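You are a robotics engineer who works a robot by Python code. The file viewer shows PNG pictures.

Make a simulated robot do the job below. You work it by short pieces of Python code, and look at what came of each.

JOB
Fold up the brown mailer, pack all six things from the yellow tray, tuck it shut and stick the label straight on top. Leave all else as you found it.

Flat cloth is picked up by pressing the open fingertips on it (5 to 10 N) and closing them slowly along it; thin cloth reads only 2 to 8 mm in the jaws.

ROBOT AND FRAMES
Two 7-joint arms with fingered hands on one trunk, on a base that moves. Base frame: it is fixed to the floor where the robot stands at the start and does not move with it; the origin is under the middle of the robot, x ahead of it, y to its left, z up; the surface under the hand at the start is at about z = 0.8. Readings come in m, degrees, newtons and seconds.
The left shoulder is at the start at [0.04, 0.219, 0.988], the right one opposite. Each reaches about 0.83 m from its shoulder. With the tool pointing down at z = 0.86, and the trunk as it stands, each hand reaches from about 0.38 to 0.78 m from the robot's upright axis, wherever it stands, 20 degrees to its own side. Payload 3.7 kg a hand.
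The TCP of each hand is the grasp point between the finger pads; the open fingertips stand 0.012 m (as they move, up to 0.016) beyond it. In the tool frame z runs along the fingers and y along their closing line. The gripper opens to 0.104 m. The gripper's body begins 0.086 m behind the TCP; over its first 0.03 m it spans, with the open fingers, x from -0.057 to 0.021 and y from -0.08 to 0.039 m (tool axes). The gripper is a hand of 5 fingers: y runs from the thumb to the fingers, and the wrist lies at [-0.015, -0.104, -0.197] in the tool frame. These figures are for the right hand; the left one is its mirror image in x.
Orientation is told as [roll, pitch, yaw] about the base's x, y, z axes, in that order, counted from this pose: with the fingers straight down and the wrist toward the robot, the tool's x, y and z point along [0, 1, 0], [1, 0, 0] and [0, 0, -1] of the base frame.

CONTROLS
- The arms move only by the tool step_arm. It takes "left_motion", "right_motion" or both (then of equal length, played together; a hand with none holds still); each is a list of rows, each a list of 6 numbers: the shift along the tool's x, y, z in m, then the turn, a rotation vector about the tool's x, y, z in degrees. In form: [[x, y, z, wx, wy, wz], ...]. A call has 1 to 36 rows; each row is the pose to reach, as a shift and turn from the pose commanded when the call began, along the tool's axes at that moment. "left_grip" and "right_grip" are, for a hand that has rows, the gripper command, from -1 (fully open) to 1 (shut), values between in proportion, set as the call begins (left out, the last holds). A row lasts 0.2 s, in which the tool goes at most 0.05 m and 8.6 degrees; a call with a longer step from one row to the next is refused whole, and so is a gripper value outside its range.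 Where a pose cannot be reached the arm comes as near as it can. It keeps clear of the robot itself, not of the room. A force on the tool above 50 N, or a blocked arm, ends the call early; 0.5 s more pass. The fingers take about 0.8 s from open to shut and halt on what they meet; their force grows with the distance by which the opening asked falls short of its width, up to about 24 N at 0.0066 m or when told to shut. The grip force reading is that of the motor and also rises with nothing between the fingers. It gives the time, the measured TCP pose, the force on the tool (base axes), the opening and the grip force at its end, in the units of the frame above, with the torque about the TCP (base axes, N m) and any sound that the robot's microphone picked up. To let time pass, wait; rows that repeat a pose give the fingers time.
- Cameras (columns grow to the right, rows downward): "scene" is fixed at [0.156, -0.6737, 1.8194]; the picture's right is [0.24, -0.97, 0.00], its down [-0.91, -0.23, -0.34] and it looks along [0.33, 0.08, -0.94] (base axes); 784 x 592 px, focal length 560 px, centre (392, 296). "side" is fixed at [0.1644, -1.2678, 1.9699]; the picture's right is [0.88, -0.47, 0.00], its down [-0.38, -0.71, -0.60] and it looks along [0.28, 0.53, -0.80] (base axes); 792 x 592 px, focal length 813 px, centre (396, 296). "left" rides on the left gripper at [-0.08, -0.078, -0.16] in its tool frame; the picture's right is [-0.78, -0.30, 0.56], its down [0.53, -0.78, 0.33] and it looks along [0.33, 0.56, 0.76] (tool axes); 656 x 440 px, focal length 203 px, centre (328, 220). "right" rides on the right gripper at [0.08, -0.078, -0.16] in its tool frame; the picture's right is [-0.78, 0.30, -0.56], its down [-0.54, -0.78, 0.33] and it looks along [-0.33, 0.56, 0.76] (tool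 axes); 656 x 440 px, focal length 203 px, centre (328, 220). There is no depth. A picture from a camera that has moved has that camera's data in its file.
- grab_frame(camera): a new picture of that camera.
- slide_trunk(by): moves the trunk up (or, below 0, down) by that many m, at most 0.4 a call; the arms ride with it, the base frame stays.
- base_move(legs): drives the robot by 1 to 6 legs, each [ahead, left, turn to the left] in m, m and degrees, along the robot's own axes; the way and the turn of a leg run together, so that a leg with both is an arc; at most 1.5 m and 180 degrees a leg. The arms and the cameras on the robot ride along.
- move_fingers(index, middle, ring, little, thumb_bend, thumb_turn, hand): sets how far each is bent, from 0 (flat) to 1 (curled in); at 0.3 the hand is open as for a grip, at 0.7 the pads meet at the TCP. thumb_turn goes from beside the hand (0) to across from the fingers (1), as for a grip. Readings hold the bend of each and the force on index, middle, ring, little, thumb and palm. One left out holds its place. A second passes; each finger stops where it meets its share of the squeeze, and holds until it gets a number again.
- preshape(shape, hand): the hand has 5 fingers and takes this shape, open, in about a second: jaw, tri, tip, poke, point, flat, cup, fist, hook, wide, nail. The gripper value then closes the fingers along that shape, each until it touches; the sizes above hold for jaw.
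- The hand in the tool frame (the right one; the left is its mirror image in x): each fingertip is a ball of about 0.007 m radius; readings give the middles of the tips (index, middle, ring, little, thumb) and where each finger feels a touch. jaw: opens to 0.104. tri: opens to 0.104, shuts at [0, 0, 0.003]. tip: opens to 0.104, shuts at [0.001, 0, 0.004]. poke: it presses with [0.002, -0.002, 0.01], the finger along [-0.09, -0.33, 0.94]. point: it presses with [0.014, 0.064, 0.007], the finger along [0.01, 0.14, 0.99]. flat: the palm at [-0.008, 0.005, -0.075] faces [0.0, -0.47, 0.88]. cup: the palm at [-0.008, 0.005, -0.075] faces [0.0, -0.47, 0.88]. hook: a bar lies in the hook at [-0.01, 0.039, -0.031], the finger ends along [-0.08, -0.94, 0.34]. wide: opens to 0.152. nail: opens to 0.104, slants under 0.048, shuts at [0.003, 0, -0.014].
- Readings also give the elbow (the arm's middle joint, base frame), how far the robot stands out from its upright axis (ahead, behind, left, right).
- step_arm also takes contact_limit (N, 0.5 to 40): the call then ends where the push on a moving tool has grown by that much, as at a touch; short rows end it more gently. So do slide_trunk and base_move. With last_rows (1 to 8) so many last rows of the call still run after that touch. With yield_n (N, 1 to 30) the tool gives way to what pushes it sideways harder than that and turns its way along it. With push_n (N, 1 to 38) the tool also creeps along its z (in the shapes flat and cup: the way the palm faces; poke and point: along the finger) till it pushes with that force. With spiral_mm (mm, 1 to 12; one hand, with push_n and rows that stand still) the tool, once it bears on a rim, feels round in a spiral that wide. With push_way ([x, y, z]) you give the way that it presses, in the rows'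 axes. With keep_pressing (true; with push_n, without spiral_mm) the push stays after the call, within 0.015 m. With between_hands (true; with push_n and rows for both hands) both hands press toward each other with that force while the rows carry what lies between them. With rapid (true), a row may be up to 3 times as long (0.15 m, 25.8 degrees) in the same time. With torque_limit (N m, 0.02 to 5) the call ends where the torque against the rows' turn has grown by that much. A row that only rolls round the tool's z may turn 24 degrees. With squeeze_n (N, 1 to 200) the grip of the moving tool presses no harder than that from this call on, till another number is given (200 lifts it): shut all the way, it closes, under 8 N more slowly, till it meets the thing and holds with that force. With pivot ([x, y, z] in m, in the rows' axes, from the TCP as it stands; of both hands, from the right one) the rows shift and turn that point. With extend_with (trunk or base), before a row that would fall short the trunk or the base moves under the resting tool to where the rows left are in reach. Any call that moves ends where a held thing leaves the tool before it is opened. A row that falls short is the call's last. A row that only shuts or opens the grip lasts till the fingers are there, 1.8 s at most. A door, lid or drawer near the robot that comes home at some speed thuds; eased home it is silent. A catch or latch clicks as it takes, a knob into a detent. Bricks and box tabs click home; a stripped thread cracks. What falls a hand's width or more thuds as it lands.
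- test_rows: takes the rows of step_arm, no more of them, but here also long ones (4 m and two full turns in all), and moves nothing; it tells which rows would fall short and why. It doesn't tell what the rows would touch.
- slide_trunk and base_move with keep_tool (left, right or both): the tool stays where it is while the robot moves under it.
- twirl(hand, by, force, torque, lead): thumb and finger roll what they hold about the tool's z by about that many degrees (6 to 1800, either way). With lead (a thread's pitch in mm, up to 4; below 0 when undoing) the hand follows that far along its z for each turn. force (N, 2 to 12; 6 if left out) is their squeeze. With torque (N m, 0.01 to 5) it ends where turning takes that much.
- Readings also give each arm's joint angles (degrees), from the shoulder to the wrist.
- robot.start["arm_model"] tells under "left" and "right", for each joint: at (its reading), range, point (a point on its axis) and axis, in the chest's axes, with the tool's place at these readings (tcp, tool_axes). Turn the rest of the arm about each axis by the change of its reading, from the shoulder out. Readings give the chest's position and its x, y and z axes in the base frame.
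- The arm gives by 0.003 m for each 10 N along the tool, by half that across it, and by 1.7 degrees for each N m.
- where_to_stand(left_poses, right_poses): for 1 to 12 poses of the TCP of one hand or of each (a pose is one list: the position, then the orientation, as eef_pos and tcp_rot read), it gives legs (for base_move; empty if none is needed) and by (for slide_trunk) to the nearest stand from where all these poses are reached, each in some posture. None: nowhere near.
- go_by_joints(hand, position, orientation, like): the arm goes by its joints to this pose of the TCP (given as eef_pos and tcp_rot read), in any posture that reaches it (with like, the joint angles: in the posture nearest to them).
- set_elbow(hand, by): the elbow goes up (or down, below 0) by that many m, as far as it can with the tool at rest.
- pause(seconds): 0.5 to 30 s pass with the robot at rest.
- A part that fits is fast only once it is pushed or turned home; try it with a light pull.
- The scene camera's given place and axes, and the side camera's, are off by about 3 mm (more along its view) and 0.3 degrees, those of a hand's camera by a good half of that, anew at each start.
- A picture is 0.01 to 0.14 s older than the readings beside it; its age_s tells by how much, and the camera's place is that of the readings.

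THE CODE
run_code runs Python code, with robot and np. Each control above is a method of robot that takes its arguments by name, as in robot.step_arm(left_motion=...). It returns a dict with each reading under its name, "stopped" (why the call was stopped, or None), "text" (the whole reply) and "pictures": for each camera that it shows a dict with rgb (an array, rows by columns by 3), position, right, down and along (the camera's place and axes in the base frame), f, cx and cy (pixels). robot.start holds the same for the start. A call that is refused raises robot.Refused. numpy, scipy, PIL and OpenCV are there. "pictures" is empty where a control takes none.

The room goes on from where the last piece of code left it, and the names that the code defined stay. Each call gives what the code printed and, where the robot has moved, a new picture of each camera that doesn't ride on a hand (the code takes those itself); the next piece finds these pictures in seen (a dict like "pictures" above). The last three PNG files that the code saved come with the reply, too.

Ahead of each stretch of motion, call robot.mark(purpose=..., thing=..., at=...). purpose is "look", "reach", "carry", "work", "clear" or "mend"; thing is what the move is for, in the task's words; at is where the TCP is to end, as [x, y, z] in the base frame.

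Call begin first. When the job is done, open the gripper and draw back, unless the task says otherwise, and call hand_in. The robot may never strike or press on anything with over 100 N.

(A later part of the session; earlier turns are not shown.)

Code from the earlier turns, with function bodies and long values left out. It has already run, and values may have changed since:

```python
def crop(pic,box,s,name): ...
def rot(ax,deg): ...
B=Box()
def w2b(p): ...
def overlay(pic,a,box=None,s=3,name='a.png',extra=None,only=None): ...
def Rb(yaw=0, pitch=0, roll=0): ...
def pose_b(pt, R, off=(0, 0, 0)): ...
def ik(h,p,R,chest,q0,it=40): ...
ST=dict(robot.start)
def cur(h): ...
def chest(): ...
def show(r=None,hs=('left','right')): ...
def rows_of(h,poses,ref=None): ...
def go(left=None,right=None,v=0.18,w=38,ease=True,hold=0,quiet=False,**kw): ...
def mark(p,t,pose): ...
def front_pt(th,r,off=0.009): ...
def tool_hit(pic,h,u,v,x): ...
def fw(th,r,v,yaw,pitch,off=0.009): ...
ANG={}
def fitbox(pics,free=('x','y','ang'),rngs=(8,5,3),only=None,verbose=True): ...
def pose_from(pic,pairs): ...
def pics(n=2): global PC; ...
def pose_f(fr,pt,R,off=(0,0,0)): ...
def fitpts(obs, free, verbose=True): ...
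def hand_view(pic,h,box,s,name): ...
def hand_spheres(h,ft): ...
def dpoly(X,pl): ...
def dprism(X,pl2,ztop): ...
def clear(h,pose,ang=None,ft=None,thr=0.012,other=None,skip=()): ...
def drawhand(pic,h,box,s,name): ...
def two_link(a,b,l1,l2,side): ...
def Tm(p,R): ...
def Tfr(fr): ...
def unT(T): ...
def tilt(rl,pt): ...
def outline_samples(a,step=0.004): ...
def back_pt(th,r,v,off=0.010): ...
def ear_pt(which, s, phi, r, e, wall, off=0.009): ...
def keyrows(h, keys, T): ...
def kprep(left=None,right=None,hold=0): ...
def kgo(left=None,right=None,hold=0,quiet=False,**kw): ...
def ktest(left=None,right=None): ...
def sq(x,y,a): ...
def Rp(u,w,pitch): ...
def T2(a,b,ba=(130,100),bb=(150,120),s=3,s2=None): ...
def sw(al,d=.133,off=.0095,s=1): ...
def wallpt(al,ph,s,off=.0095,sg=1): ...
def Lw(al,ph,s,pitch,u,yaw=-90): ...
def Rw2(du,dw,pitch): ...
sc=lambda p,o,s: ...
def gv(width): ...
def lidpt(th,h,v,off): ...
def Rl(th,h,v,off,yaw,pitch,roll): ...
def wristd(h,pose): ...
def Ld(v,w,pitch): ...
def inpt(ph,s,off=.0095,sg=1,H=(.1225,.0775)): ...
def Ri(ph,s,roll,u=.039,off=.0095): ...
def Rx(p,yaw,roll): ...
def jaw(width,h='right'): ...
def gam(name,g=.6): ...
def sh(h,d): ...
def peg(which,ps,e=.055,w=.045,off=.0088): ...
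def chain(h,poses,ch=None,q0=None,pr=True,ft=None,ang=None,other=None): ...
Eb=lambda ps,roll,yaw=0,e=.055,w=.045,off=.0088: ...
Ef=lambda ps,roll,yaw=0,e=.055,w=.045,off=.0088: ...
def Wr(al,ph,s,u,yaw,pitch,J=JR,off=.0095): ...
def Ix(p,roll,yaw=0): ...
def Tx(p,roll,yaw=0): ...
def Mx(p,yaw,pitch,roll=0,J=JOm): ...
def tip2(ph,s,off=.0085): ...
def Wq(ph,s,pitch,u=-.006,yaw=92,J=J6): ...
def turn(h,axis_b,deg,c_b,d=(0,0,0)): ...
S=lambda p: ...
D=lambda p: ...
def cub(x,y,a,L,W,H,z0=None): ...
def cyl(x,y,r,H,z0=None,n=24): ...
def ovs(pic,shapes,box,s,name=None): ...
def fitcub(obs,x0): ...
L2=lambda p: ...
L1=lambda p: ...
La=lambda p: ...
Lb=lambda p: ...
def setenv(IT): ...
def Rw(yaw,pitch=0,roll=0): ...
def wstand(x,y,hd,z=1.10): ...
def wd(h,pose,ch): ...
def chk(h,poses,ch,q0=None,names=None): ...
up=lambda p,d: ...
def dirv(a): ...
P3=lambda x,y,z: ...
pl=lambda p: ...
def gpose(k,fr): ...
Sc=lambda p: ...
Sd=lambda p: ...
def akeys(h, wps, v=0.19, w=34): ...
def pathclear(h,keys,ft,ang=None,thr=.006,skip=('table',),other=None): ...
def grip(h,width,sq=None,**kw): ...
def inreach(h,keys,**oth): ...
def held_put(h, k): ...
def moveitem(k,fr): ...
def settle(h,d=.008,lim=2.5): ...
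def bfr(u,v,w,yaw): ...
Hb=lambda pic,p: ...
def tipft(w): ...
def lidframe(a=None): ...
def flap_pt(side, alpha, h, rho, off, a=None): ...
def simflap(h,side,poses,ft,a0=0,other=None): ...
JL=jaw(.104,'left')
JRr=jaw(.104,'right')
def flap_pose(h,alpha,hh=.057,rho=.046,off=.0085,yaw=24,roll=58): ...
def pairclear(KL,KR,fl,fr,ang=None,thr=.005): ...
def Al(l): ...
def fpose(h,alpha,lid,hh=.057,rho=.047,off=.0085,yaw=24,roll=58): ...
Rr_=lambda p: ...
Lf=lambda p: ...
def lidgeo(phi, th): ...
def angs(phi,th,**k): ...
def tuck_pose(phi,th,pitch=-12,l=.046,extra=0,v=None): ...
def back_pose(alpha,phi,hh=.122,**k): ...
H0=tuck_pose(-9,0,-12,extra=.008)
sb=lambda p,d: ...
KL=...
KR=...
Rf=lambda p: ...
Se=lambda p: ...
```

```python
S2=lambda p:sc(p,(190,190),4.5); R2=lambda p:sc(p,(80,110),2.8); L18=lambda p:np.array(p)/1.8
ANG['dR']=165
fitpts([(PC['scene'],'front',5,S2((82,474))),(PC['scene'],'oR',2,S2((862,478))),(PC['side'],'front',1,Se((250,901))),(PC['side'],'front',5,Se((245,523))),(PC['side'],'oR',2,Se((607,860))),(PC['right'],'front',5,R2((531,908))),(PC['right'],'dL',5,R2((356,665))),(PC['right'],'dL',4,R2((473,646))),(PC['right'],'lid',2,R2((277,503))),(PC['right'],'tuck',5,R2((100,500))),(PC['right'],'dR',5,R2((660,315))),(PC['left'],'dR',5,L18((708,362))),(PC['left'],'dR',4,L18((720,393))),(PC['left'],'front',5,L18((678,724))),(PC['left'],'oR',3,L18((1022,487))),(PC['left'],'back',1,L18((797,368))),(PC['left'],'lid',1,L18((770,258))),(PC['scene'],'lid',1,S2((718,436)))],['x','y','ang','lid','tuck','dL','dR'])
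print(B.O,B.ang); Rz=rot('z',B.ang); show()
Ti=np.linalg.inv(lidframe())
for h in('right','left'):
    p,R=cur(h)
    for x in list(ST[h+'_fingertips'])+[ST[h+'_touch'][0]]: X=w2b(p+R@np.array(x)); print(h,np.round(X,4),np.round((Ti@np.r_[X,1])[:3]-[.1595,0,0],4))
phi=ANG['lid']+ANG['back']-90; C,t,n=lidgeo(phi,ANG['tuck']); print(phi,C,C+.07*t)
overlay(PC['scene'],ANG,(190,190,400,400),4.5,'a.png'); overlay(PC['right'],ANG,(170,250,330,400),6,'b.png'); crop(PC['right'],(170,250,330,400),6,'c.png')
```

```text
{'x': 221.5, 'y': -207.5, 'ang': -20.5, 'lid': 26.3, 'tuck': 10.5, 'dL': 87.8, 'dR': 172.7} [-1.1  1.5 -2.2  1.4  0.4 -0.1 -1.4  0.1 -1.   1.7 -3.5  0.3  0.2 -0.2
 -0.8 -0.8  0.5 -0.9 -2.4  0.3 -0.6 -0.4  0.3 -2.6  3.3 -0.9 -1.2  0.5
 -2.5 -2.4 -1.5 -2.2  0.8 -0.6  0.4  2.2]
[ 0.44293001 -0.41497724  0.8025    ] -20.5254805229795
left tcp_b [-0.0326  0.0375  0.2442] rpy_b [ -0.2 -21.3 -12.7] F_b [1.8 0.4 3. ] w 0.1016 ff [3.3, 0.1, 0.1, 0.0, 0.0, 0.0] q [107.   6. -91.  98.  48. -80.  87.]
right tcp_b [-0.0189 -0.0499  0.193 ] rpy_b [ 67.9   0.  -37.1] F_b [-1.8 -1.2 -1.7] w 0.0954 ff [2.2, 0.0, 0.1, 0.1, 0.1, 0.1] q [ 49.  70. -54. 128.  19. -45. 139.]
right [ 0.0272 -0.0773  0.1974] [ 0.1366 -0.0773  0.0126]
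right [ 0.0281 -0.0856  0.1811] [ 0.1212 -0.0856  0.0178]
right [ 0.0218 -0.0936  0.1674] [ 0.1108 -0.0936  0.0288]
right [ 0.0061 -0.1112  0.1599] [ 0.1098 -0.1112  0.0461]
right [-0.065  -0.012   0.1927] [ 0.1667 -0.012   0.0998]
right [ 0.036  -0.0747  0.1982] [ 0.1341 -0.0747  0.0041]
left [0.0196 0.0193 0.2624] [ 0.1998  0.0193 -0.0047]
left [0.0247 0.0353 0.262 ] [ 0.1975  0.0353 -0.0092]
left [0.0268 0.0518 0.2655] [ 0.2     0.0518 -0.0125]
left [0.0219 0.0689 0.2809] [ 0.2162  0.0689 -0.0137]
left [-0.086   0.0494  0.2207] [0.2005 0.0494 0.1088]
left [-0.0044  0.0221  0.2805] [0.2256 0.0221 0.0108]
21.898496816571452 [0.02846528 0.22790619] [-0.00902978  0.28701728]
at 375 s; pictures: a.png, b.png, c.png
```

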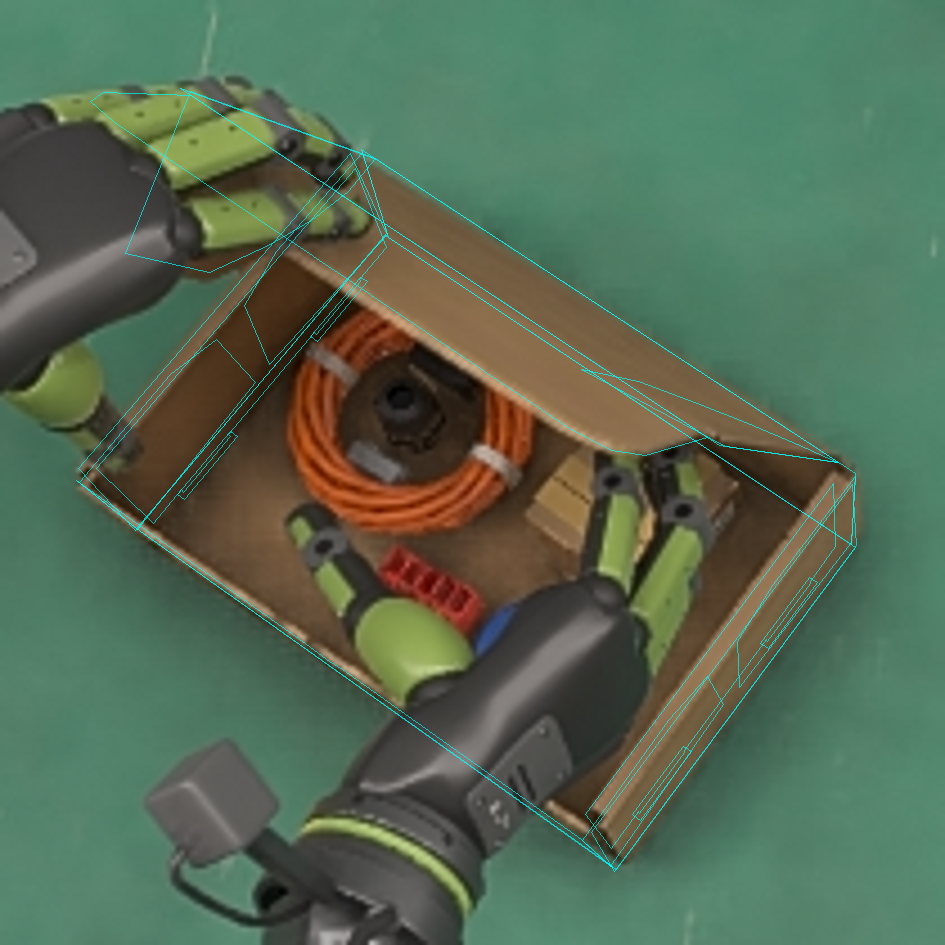

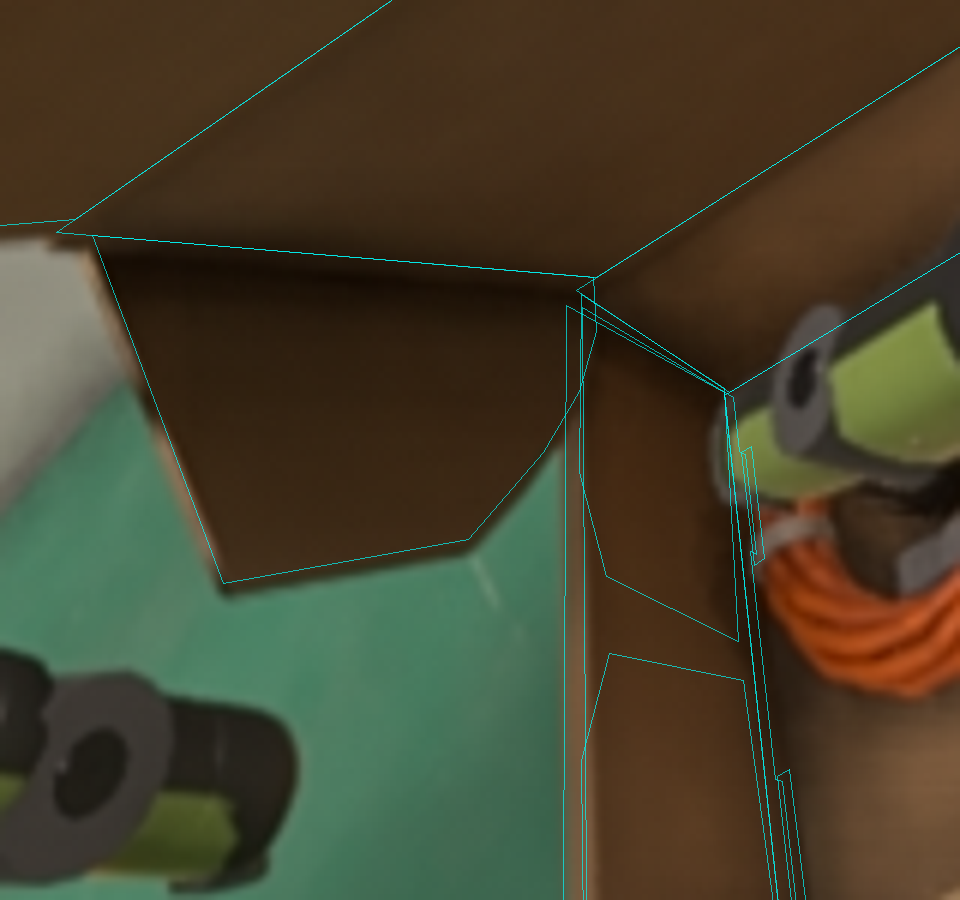

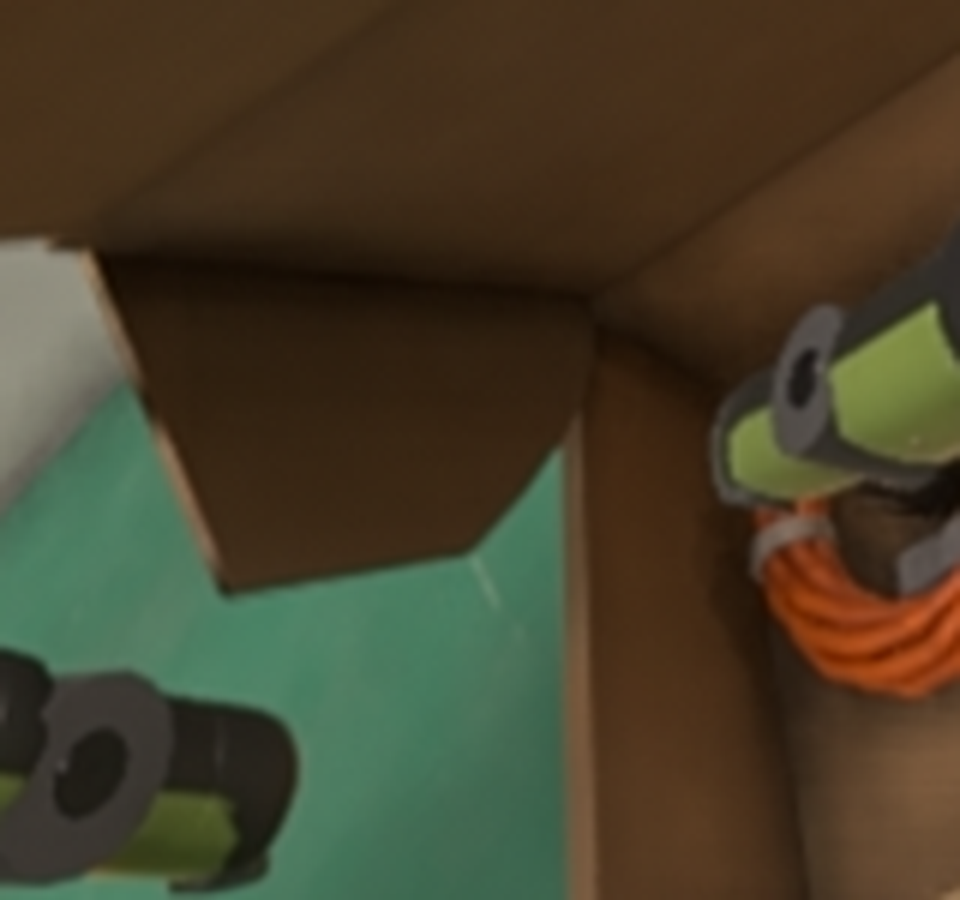

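```python
pL=cur('left'); Cb=np.array([C[0],0,C[1]])
def rollL(dpsi,dpitch,dyaw=0,d=(0,0,0)):
    # contact point goes dpsi round the crease, hand pitches by dpitch about the contact
    e=w2b(pL[0]+pL[1]@np.array([-.009,.042,-.0226])); e2=Cb+rot('y',-dpsi)@(e-Cb)+np.array(d)
    Rn=rot('z',dyaw)@rot('y',-dpitch)@rot('z',-B.ang)@pL[1]
    return pose_b(e2,Rn,(-.009,.042,-.0226))
nl=np.array([np.cos(np.radians(22)),0,np.sin(np.radians(22))])
KL=[(0.7,rollL(6,5,0,(0,0,-.002))),(1.4,rollL(18,14,0,(0,0,-.003))),(2.2,rollL(34,24,0,(0,0,-.003)))]
KR=[(0.8,sh('right',nl*.005)),(2.2,sh('right',nl*.005))]
for (t_,p_),th in zip(KL,(16,28,44)): print(np.round(w2b(p_[0]),3),clear('left',p_,dict(ANG,tuck=th),None,thr=.012,other=(KR[0][1],None)),'|',clear('right',KR[0][1],dict(ANG,tuck=th+30),None,thr=.008))
chk('left',[pL]+[k[1] for k in KL],chest()); inreach('left',KL,right=KR)
```

```text
[-0.035  0.038  0.236] tuck:{'indextip': 0, 'index': 2, 'middletip': 4} | lid:{'indextip': -1, 'index': 2, 'middletip': 4} tuck:{'index': 7, 'palm': 7} dR:{'indextip': -6, 'index': -2, 'middletip': 0}
[-0.038  0.038  0.223] tuck:{'indextip': -2, 'index': 0, 'middletip': 2} | lid:{'indextip': -1, 'index': 2, 'middletip': 4} tuck:{'index': -2, 'palm': 0} dR:{'indextip': -6, 'index': -2, 'middletip': 0}
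[-0.039  0.038  0.206] tuck:{'indextip': -6, 'middletip': -2, 'index': -2} | lid:{'indextip': -1, 'index': 2, 'middletip': 4} tuck:{'index': -9, 'middle': 3, 'palm': 5} dR:{'indextip': -6, 'index': -2, 'middletip': 0}
0 [107.   5. -92.  98.  48. -80.  87.] err 0.0000 0.429 elbow [0.34 0.23 0.09] wrist [ 0.35 -0.06  0.08]
1 [106.   5. -94. 102.  41. -81.  91.] err 0.0000 0.415 elbow [0.35 0.23 0.09] wrist [ 0.34 -0.06  0.06]
2 [ 105.    4. -100.  107.   29.  -85.   99.] err 0.0000 0.395 elbow [0.35 0.22 0.08] wrist [ 0.32 -0.06  0.02]
3 [ 103.    1. -107.  109.   16.  -91.  105.] err 0.0000 0.385 elbow [0.35 0.21 0.06] wrist [ 0.3  -0.06 -0.03]
11 rows: every row is in reach
at 377 s; pictures: scene, side
```

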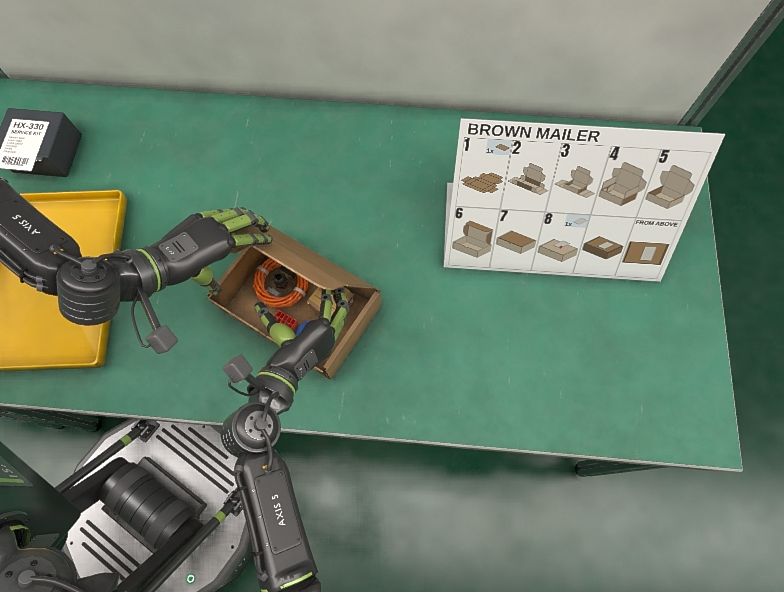

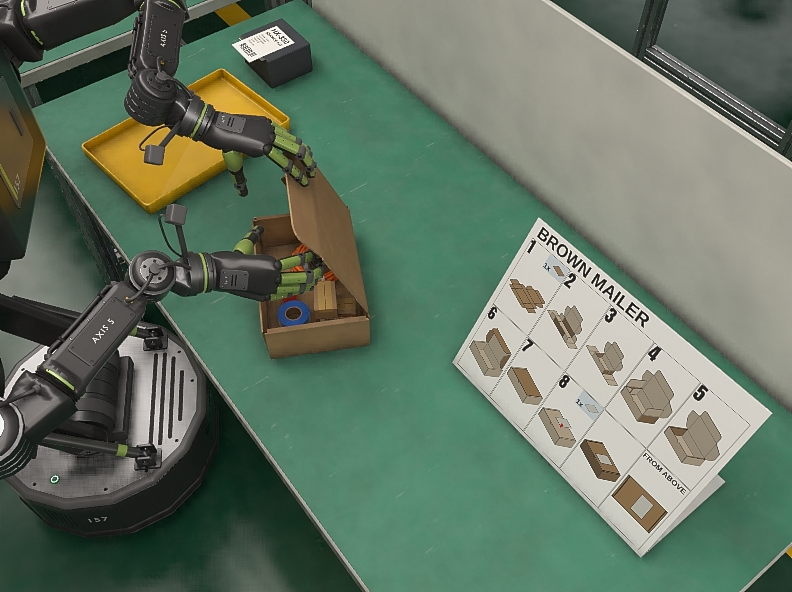

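```python
def rollE(dpitch,du,dw):
    e=w2b(pL[0]+pL[1]@np.array([-.009,.042,-.0226])); Rn=rot('y',-dpitch)@rot('z',-B.ang)@pL[1]
    return pose_b(e+[du,0,dw],Rn,(-.009,.042,-.0226))
KL=[(0.8,rollE(19,0,-.004)),(1.4,rollE(24,-.002,-.012)),(2.0,rollE(25,-.009,-.022)),(2.6,rollE(25,-.017,-.032))]
mark('mend','tuck flap of the mailer',KL[-1][1])
r=kgo(left=KL,hold=2); show(None,('right',)); print(ST['left_touch'],ST['right_touch'])
pics(1)
overlay(PC['scene'],None,(190,190,400,400),4.5,'a.png'); overlay(PC['side'],None,(180,60,420,380),3.3,'c.png'); overlay(PC['right'],None,(80,110,480,440),2.8,'b.png')
```

```text
stopped: None | t 381.2 | [('left_mean force', [0.59, -1.55, 3.31]), ('right_mean force', [-2.8, 0.34, -0.26])]
   ["left joints allow a turn about the tool's z of: [130.0, -80.0]"]
left tcp_b [-0.0311  0.0352  0.2039] rpy_b [  7.4 -45.5 -17.2] F_b [ 2.3 -0.6  4.2] w 0.1004 ff [3.7, 0.0, 0.0, 0.0, 0.1, 0.0] q [ 102.    2. -107.  108.   14.  -90.  105.]
right tcp_b [-0.0198 -0.0492  0.1946] rpy_b [ 67.9  -0.2 -36.9] F_b [-3.1  0.1 -0.5] w 0.0949 ff [2.9, 0.0, 0.0, 0.0, 0.0, 0.0] q [ 49.  70. -54. 128.  19. -44. 139.]
[[-0.0092, 0.0363, -0.0414], None, None, None, None] [[0.0059, 0.0517, 0.0103], None, None, None, None]
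at 384 s; pictures: scene, side, a.png, c.png, b.png
```

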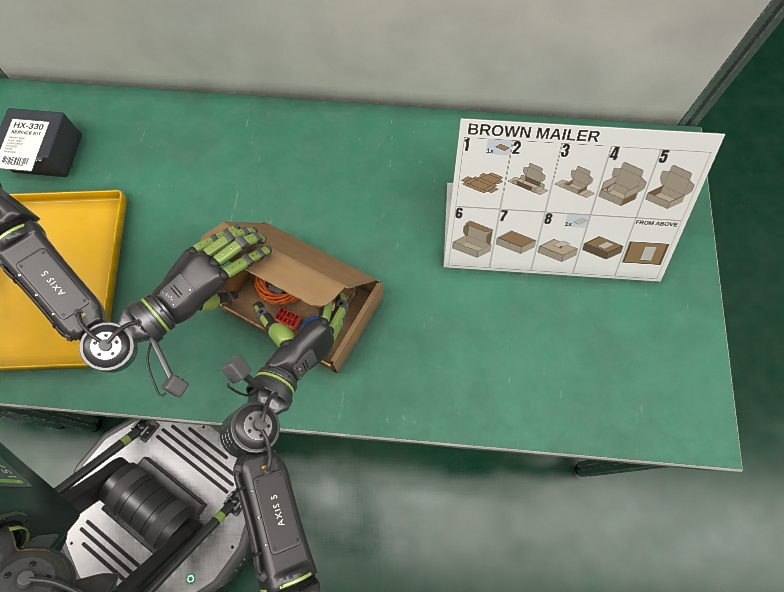

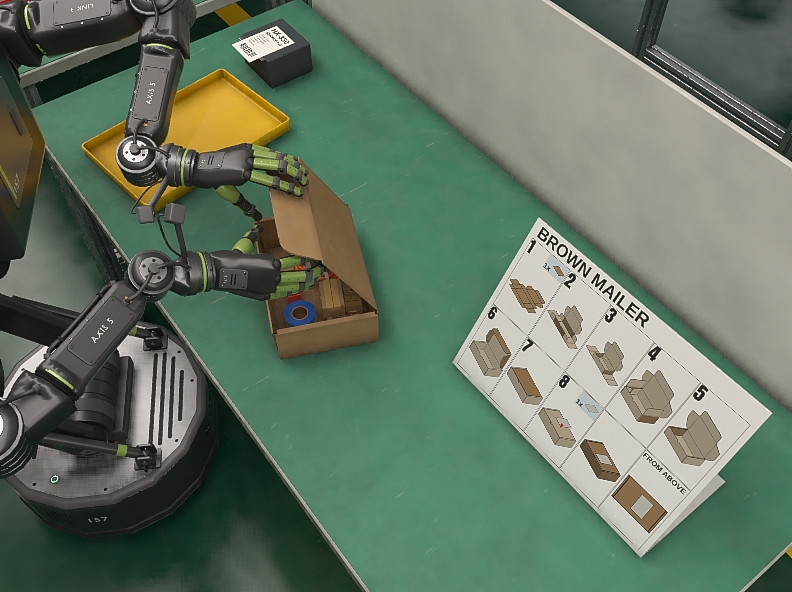

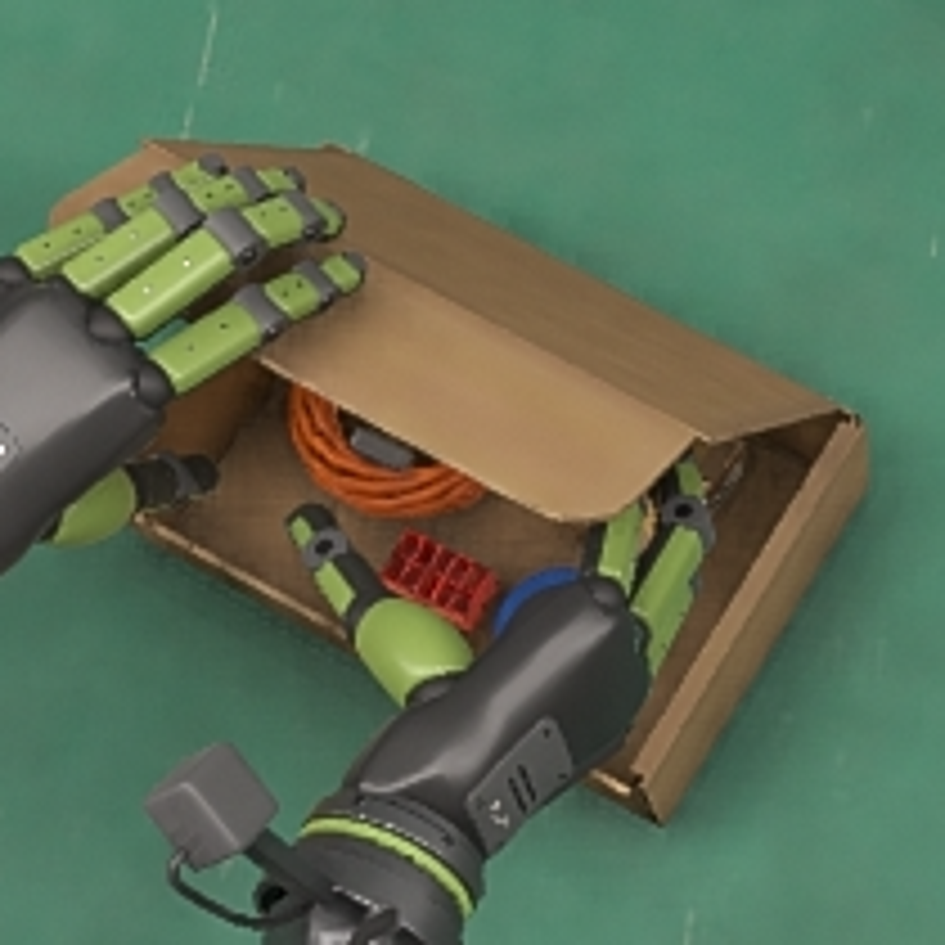

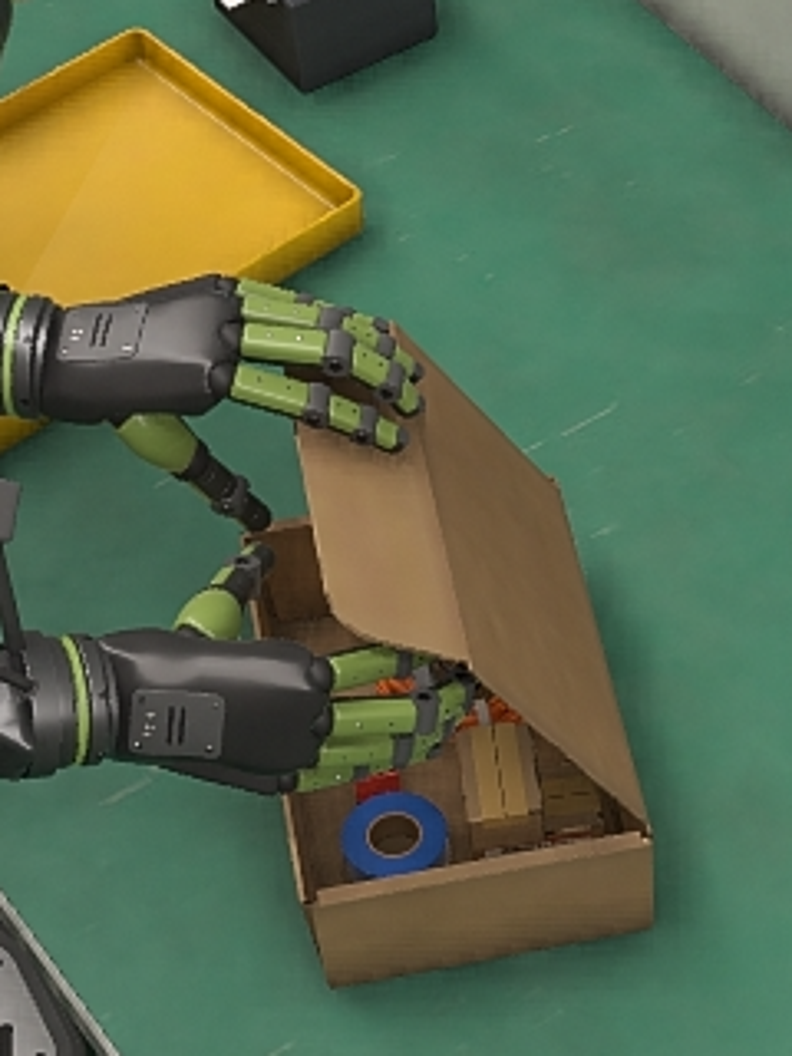

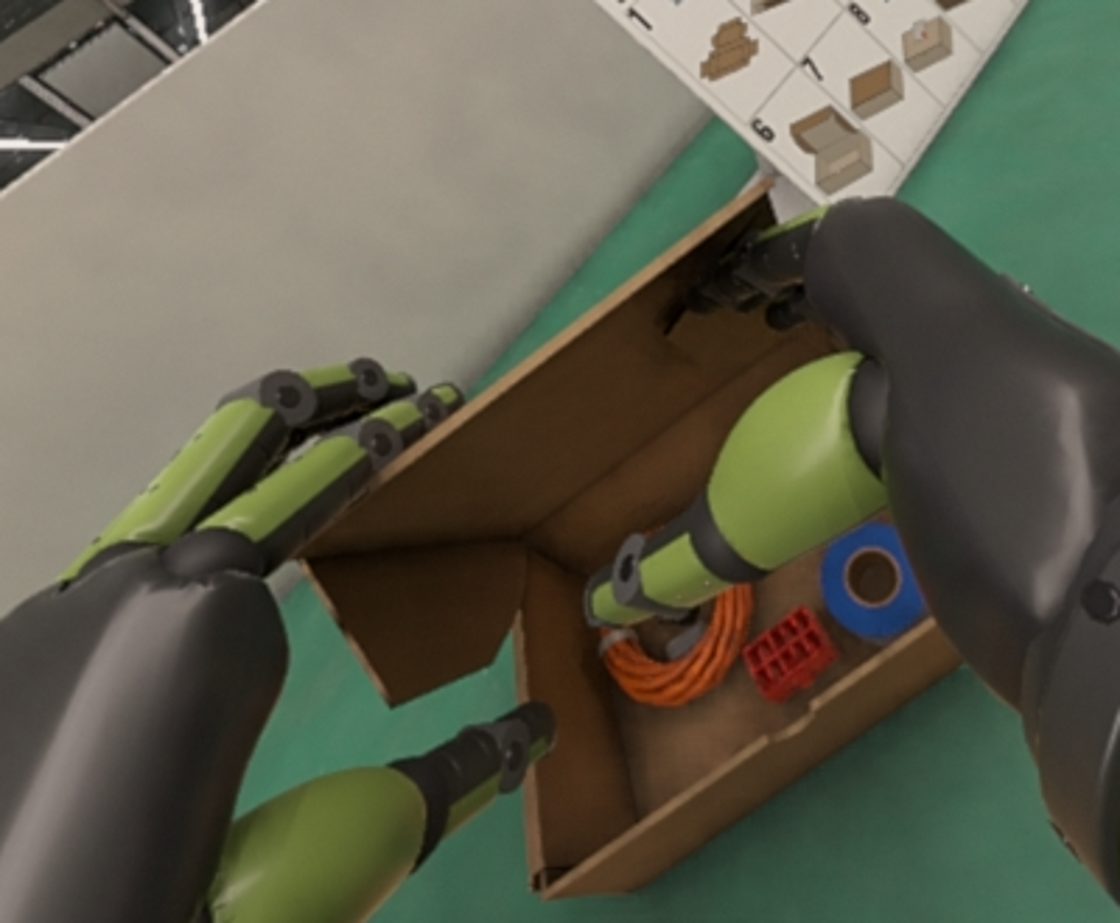

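```python
B.O[:2]=(0.452,-0.41); B.ang=-13; ANG.update(lid=35,tuck=30,dL=88,dR=173)
fitpts([(PC['scene'],'front',5,S2((137,516))),(PC['scene'],'oR',2,S2((866,424))),(PC['scene'],'oR',3,S2((641,787))),(PC['scene'],'back',2,S2((333,146))),(PC['scene'],'lid',2,S2((146,142))),(PC['scene'],'lid',1,S2((707,442))),(PC['side'],'front',1,Se((304,903))),(PC['side'],'front',5,Se((244,538))),(PC['side'],'oR',2,Se((651,840))),(PC['side'],'lid',1,Se((470,671))),(PC['side'],'lid',2,Se((393,323))),(PC['side'],'tuck',3,Se((326,592))),(PC['scene'],'tuck',3,S2((552,517))),(PC['right'],'front',5,R2((538,893))),(PC['right'],'dL',5,R2((391,705))),(PC['right'],'dL',4,R2((491,666))),(PC['right'],'back',2,R2((527,546)))],['x','y','ang','lid','tuck','dL','back'])
print(B.O,B.ang); Rz=rot('z',B.ang); show()
Ti=np.linalg.inv(lidframe())
for h in('right','left'):
    p,R=cur(h)
    for x in list(ST[h+'_fingertips'])+[ST[h+'_touch'][0]]: X=w2b(p+R@np.array(x)); print(h,np.round(X,4),np.round((Ti@np.r_[X,1])[:3]-[.1595,0,0],4))
phi=ANG['lid']+ANG['back']-90; C,t,n=lidgeo(phi,ANG['tuck']); print(phi,C,C+.07*t)
overlay(PC['scene'],ANG,(190,190,400,400),4.5,'a.png'); overlay(PC['right'],ANG,(80,110,480,440),2.8,'b.png'); overlay(PC['left'],ANG,None,1.8,'c.png')
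```

```text
{'x': 227.3, 'y': -209.6, 'ang': -14.8, 'lid': 24.5, 'tuck': 27.1, 'dL': 90.3, 'back': 92.7} [-9.3 -5.1  0.7 -0.   1.8  0.4 -0.   2.5 -0.5  0.3  2.9  1.3 -0.   1.8
 -0.8 -0.6  0.1  1.7  0.1  1.3 -0.9 -0.4  0.6  1.4 -0.2 -0.8  1.5 -0.9
 -0.6 -0.4  0.2 -0.3 -4.8 -0.8]
[ 0.45463031 -0.41922595  0.8025    ] -14.799264817074741
left tcp_b [-0.0398  0.0393  0.2039] rpy_b [  7.4 -45.5 -22.9] F_b [ 2.2 -0.9  4.2] w 0.1004 ff [3.7, 0.0, 0.0, 0.0, 0.1, 0.0] q [ 102.    2. -107.  108.   14.  -90.  105.]
right tcp_b [-0.037  -0.0459  0.1946] rpy_b [ 67.9  -0.2 -42.6] F_b [-3.1  0.4 -0.5] w 0.0949 ff [2.9, 0.0, 0.0, 0.0, 0.0, 0.0] q [ 49.  70. -54. 128.  19. -44. 139.]
right [ 0.0016 -0.0725  0.1986] [ 0.1456 -0.0725  0.0139]
right [ 0.0063 -0.0859  0.1829] [ 0.1295 -0.0859  0.0169]
right [-0.0007 -0.0933  0.1692] [ 0.1205 -0.0933  0.0293]
right [-0.018  -0.1094  0.1617] [ 0.1217 -0.1094  0.0482]
right [-0.0792 -0.0037  0.1941] [ 0.1786 -0.0037  0.0878]
right [ 0.009  -0.0722  0.1964] [ 0.1403 -0.0722  0.0084]
left [-0.0066  0.0193  0.2359] [0.1825 0.0193 0.0041]
left [0.0042 0.0324 0.2442] [ 0.185   0.0324 -0.0092]
left [0.0063 0.0488 0.2483] [ 0.1877  0.0488 -0.013 ]
left [-0.0029  0.067   0.2602] [ 0.2025  0.067  -0.0102]
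left [-0.0768  0.0551  0.1601] [0.1472 0.0551 0.1013]
left [-0.0482  0.0271  0.2577] [0.221  0.0271 0.0311]
27.191145228573674 [0.00533185 0.22173953] [-0.05148834  0.26262309]
at 384 s; pictures: a.png, b.png, c.png
```

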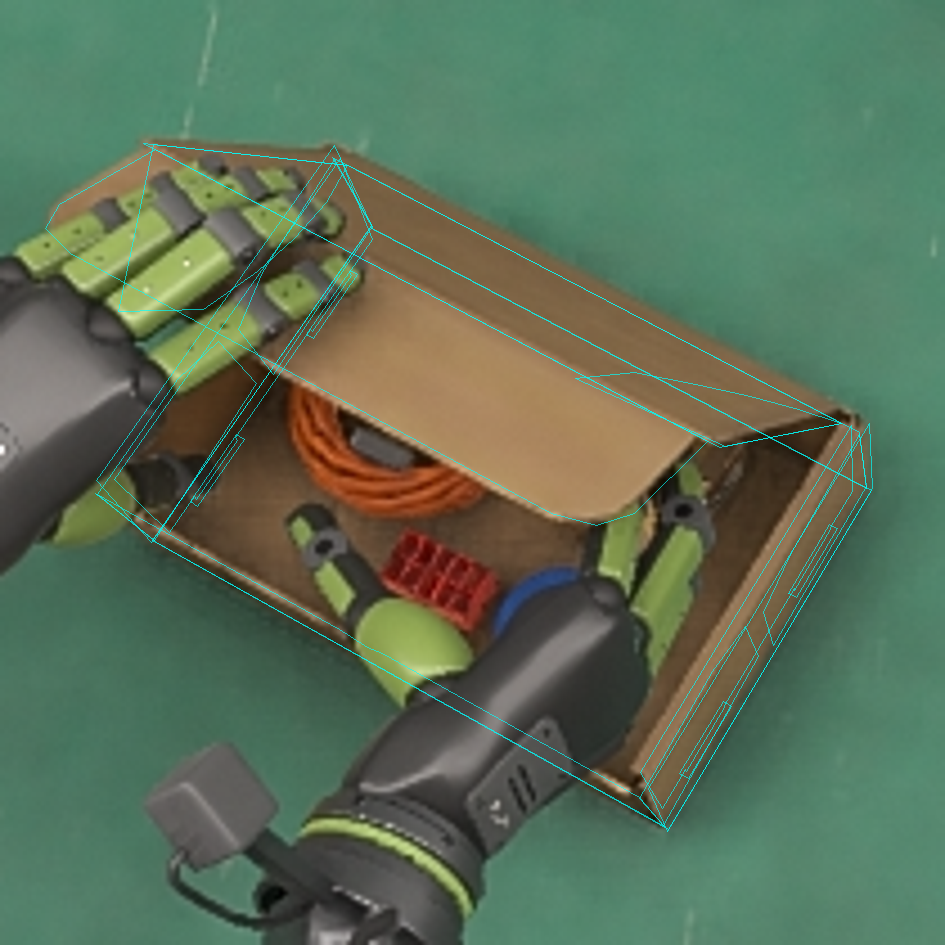

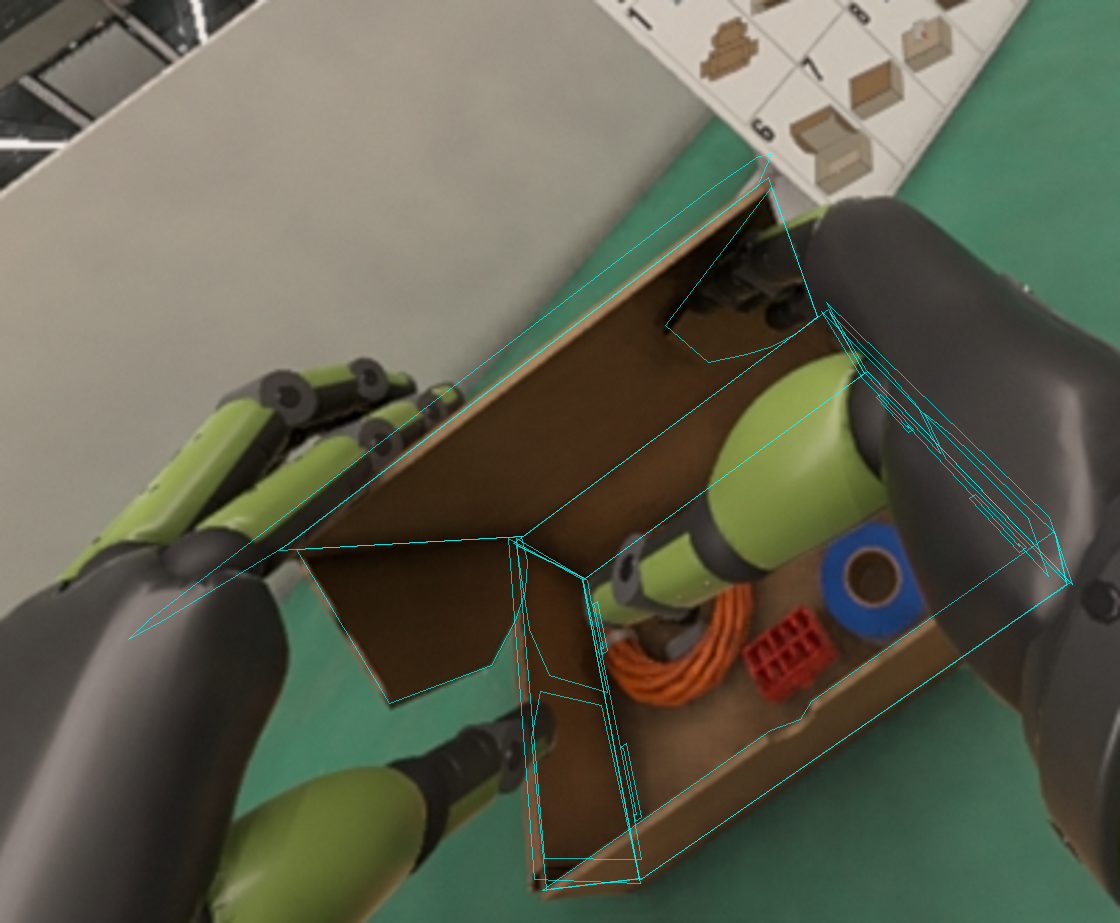

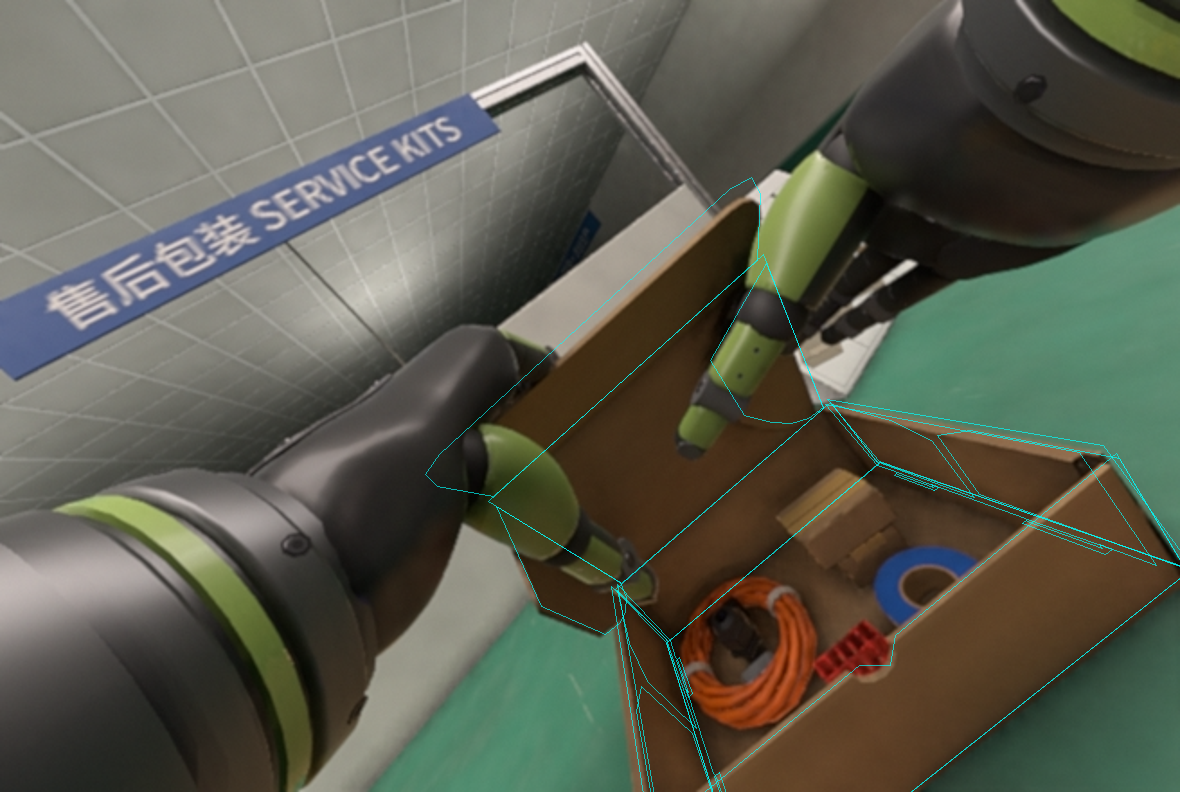

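```python
fitpts([(PC['scene'],'oR',2,S2((866,424))),(PC['scene'],'oR',3,S2((641,787))),(PC['scene'],'back',2,S2((333,146))),(PC['scene'],'back',1,S2((855,414))),(PC['scene'],'lid',2,S2((146,142))),(PC['scene'],'lid',1,S2((707,442))),(PC['side'],'front',1,Se((304,903))),(PC['side'],'front',5,Se((244,538))),(PC['side'],'oR',2,Se((651,840))),(PC['side'],'lid',1,Se((470,671))),(PC['side'],'lid',2,Se((393,323))),(PC['side'],'tuck',3,Se((326,592))),(PC['scene'],'tuck',3,S2((552,517))),(PC['right'],'front',5,R2((538,893))),(PC['right'],'dL',5,R2((391,705))),(PC['right'],'dL',4,R2((491,666))),(PC['right'],'back',2,R2((527,546))),(PC['left'],'tuck',3,L18((735,203))),(PC['left'],'front',1,L18((1113,460))),(PC['left'],'back',1,L18((828,402))),(PC['left'],'dL',5,L18((538,612)))],['x','y','ang','lid','tuck','dL','back'])
Rz=rot('z',B.ang); phi=ANG['lid']+ANG['back']-90; C,t,n=lidgeo(phi,ANG['tuck']); print(B.O,B.ang,phi,C,C+.07*t)
dn=np.array([np.sin(np.radians(phi)),0,-np.cos(np.radians(phi))])
KL=[(1.4,sh('left',[-.031,-.012,.006]))]; KR=[(1.4,sh('right',dn*.018+[.001,.004,0]))]
print(clear('left',KL[0][1],dict(ANG,tuck=ANG['tuck']+6),None,thr=.02,other=(KR[0][1],None)),'|',clear('right',KR[0][1],dict(ANG,tuck=65),None,thr=.01))
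p,R=KL[0][1]; X=w2b(p+R@np.array(ST['left_fingertips'][0])); print(X,(X[[0,2]]-C)@t,(X[[0,2]]-C)@n)
```

```text
{'x': 227.6, 'y': -208.5, 'ang': -14.9, 'lid': 28.9, 'tuck': 29.2, 'dL': 89.1, 'back': 89.6} [-0.4 -0.5  0.4 -0.1  0.2  0.2  0.9  1.7 -1.1 -0.4  1.8  0.6 -0.4  0.5
 -0.9 -1.6 -0.3  0.6  0.3  0.7 -0.5 -0.7 -0.3  2.6 -1.8  0.5 -0.2  0.1
 -1.2 -0.  -1.  -0.9 -6.  -2.  -0.8 -1.8 -0.2 -1.  -1.3  1.   0.9 -0.5]
[ 0.45518828 -0.41692815  0.8025    ] -14.886419982571537 28.468374371816196 [0.00617329 0.22010644] [-0.05295474  0.25757477]
tuck:{'indextip': -9, 'index': -4, 'middletip': 4} other:{'cam': 42, 'thumbtip': 43, 'thumb': 43} | lid:{'indextip': 4, 'index': 6, 'middletip': 8} tuck:{'palm': -9, 'index': -8, 'thumb': 6} dR:{'indextip': -1, 'index': 2, 'middletip': 4}
[-0.03755959  0.00488956  0.24187858] 0.04859435864734952 -0.005017922291621928
at 384 s; pictures: none, as the robot has not moved
```

```python
ftR=np.array(ST['right_fingertips']); pR=cur('right'); Rb0=rot('z',-B.ang)@pR[1]; tipR=w2b(pR[0]+pR[1]@ftR[0])
def rpose(ddn,dpitch,dyaw,dv=.004): return pose_b(tipR+dn*ddn+[0,dv,0],rot('z',dyaw)@rot('y',-dpitch)@Rb0,ftR[0])
for a in[(.018,0,0),(.018,15,0),(.022,15,10),(.022,22,10),(.03,12,10),(.02,25,0)]:
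    P_=rpose(*a); out=[]
    for th in(55,65,75): out.append(clear('right',P_,dict(ANG,tuck=th),ftR,thr=.006,skip=('lid','dR','table')))
    q,e,_=ik('right',*P_,chest(),ST['right_joint angles']); print(a,out,np.round(q),round(e,4),wristd('right',P_),clear('left',KL[0][1],None,None,thr=.02,other=(P_,ftR)))
```

```text
(0.018, 0, 0) ["tuck:{'palm': -6, 'index': 2}", "tuck:{'palm': -8, 'index': -8}", "tuck:{'index': -10, 'palm': -2, 'middle': 0}"] [ 47.  68. -55. 126.  15. -43. 140.] 0.0 0.314 other:{'cam': 41, 'thumbtip': 42, 'thumb': 43}
(0.018, 15, 0) ['', "tuck:{'palm': 3}", "tuck:{'index': -3, 'palm': -2}"] [ 30.  64. -47. 123. -22. -35. 160.] 0.0001 0.328 other:{'thumbtip': 44, 'thumb': 49}
(0.022, 15, 10) ['', '', "tuck:{'index': 4, 'palm': 4}"] [ 26.  66. -41. 116. -20. -16. 160.] 0.0 0.355 
(0.022, 22, 10) ['', '', ''] [ 14.  57. -28. 113. -41. -11. 170.] 0.0 0.37 
(0.03, 12, 10) ['', '', "tuck:{'palm': 5}"] [ 30.  67. -45. 116. -12. -17. 154.] 0.0002 0.356 
(0.02, 25, 0) ['', '', ''] [ 16.  54. -35. 117. -47. -28. 170.] 0.0 0.354 other:{'cam': 49}
at 384 s; pictures: none, as the robot has not moved
```

```python
KL=[(1.6,sh('left',[-.033,-.012,.008]))]; KR=[(1.6,rpose(.02,16,4))]
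if inreach('left',KL,right=KR):
    mark('work','tuck flap of the mailer',KL[-1][1])
    r=kgo(left=KL,right=KR,hold=2); print(ST['left_touch'],ST['right_touch'])
pics(1)
overlay(PC['scene'],None,(190,190,400,400),4.5,'a.png'); overlay(PC['side'],None,(180,60,420,380),3.3,'c.png'); overlay(PC['right'],None,(80,110,480,440),2.8,'b.png')
```

```text
8 rows: every row is in reach
stopped: None | t 388.4 | [('left_mean force', [2.54, 0.33, 2.15]), ('right_mean force', [-4.97, 0.36, 1.28])]
   ["left joints allow a turn about the tool's z of: [110.0, -70.0]", "right joints allow a turn about the tool's z of: [180.0, -360.0]"]
left tcp_b [-0.0732  0.0264  0.211 ] rpy_b [  7.4 -45.6 -22.6] F_b [0.9 0.4 2.8] w 0.1015 ff [3.5, 0.0, 0.0, 0.0, 0.0, 0.1] q [ 100.   -2. -104.  110.   15.  -96.  103.]
right tcp_b [-0.0277 -0.0482  0.1663] rpy_b [ 79.3 -12.2 -40.1] F_b [-4.1 -1.6  2. ] w 0.0958 ff [4.5, 0.0, 0.0, 0.1, 0.1, 0.0] q [ 22.  62. -38. 120. -21. -27. 156.]
[[-0.0069, 0.045, 0.006], None, None, None, None] [[0.009, 0.0569, 0.0098], None, None, None, None]
at 391 s; pictures: scene, side, a.png, c.png, b.png
```

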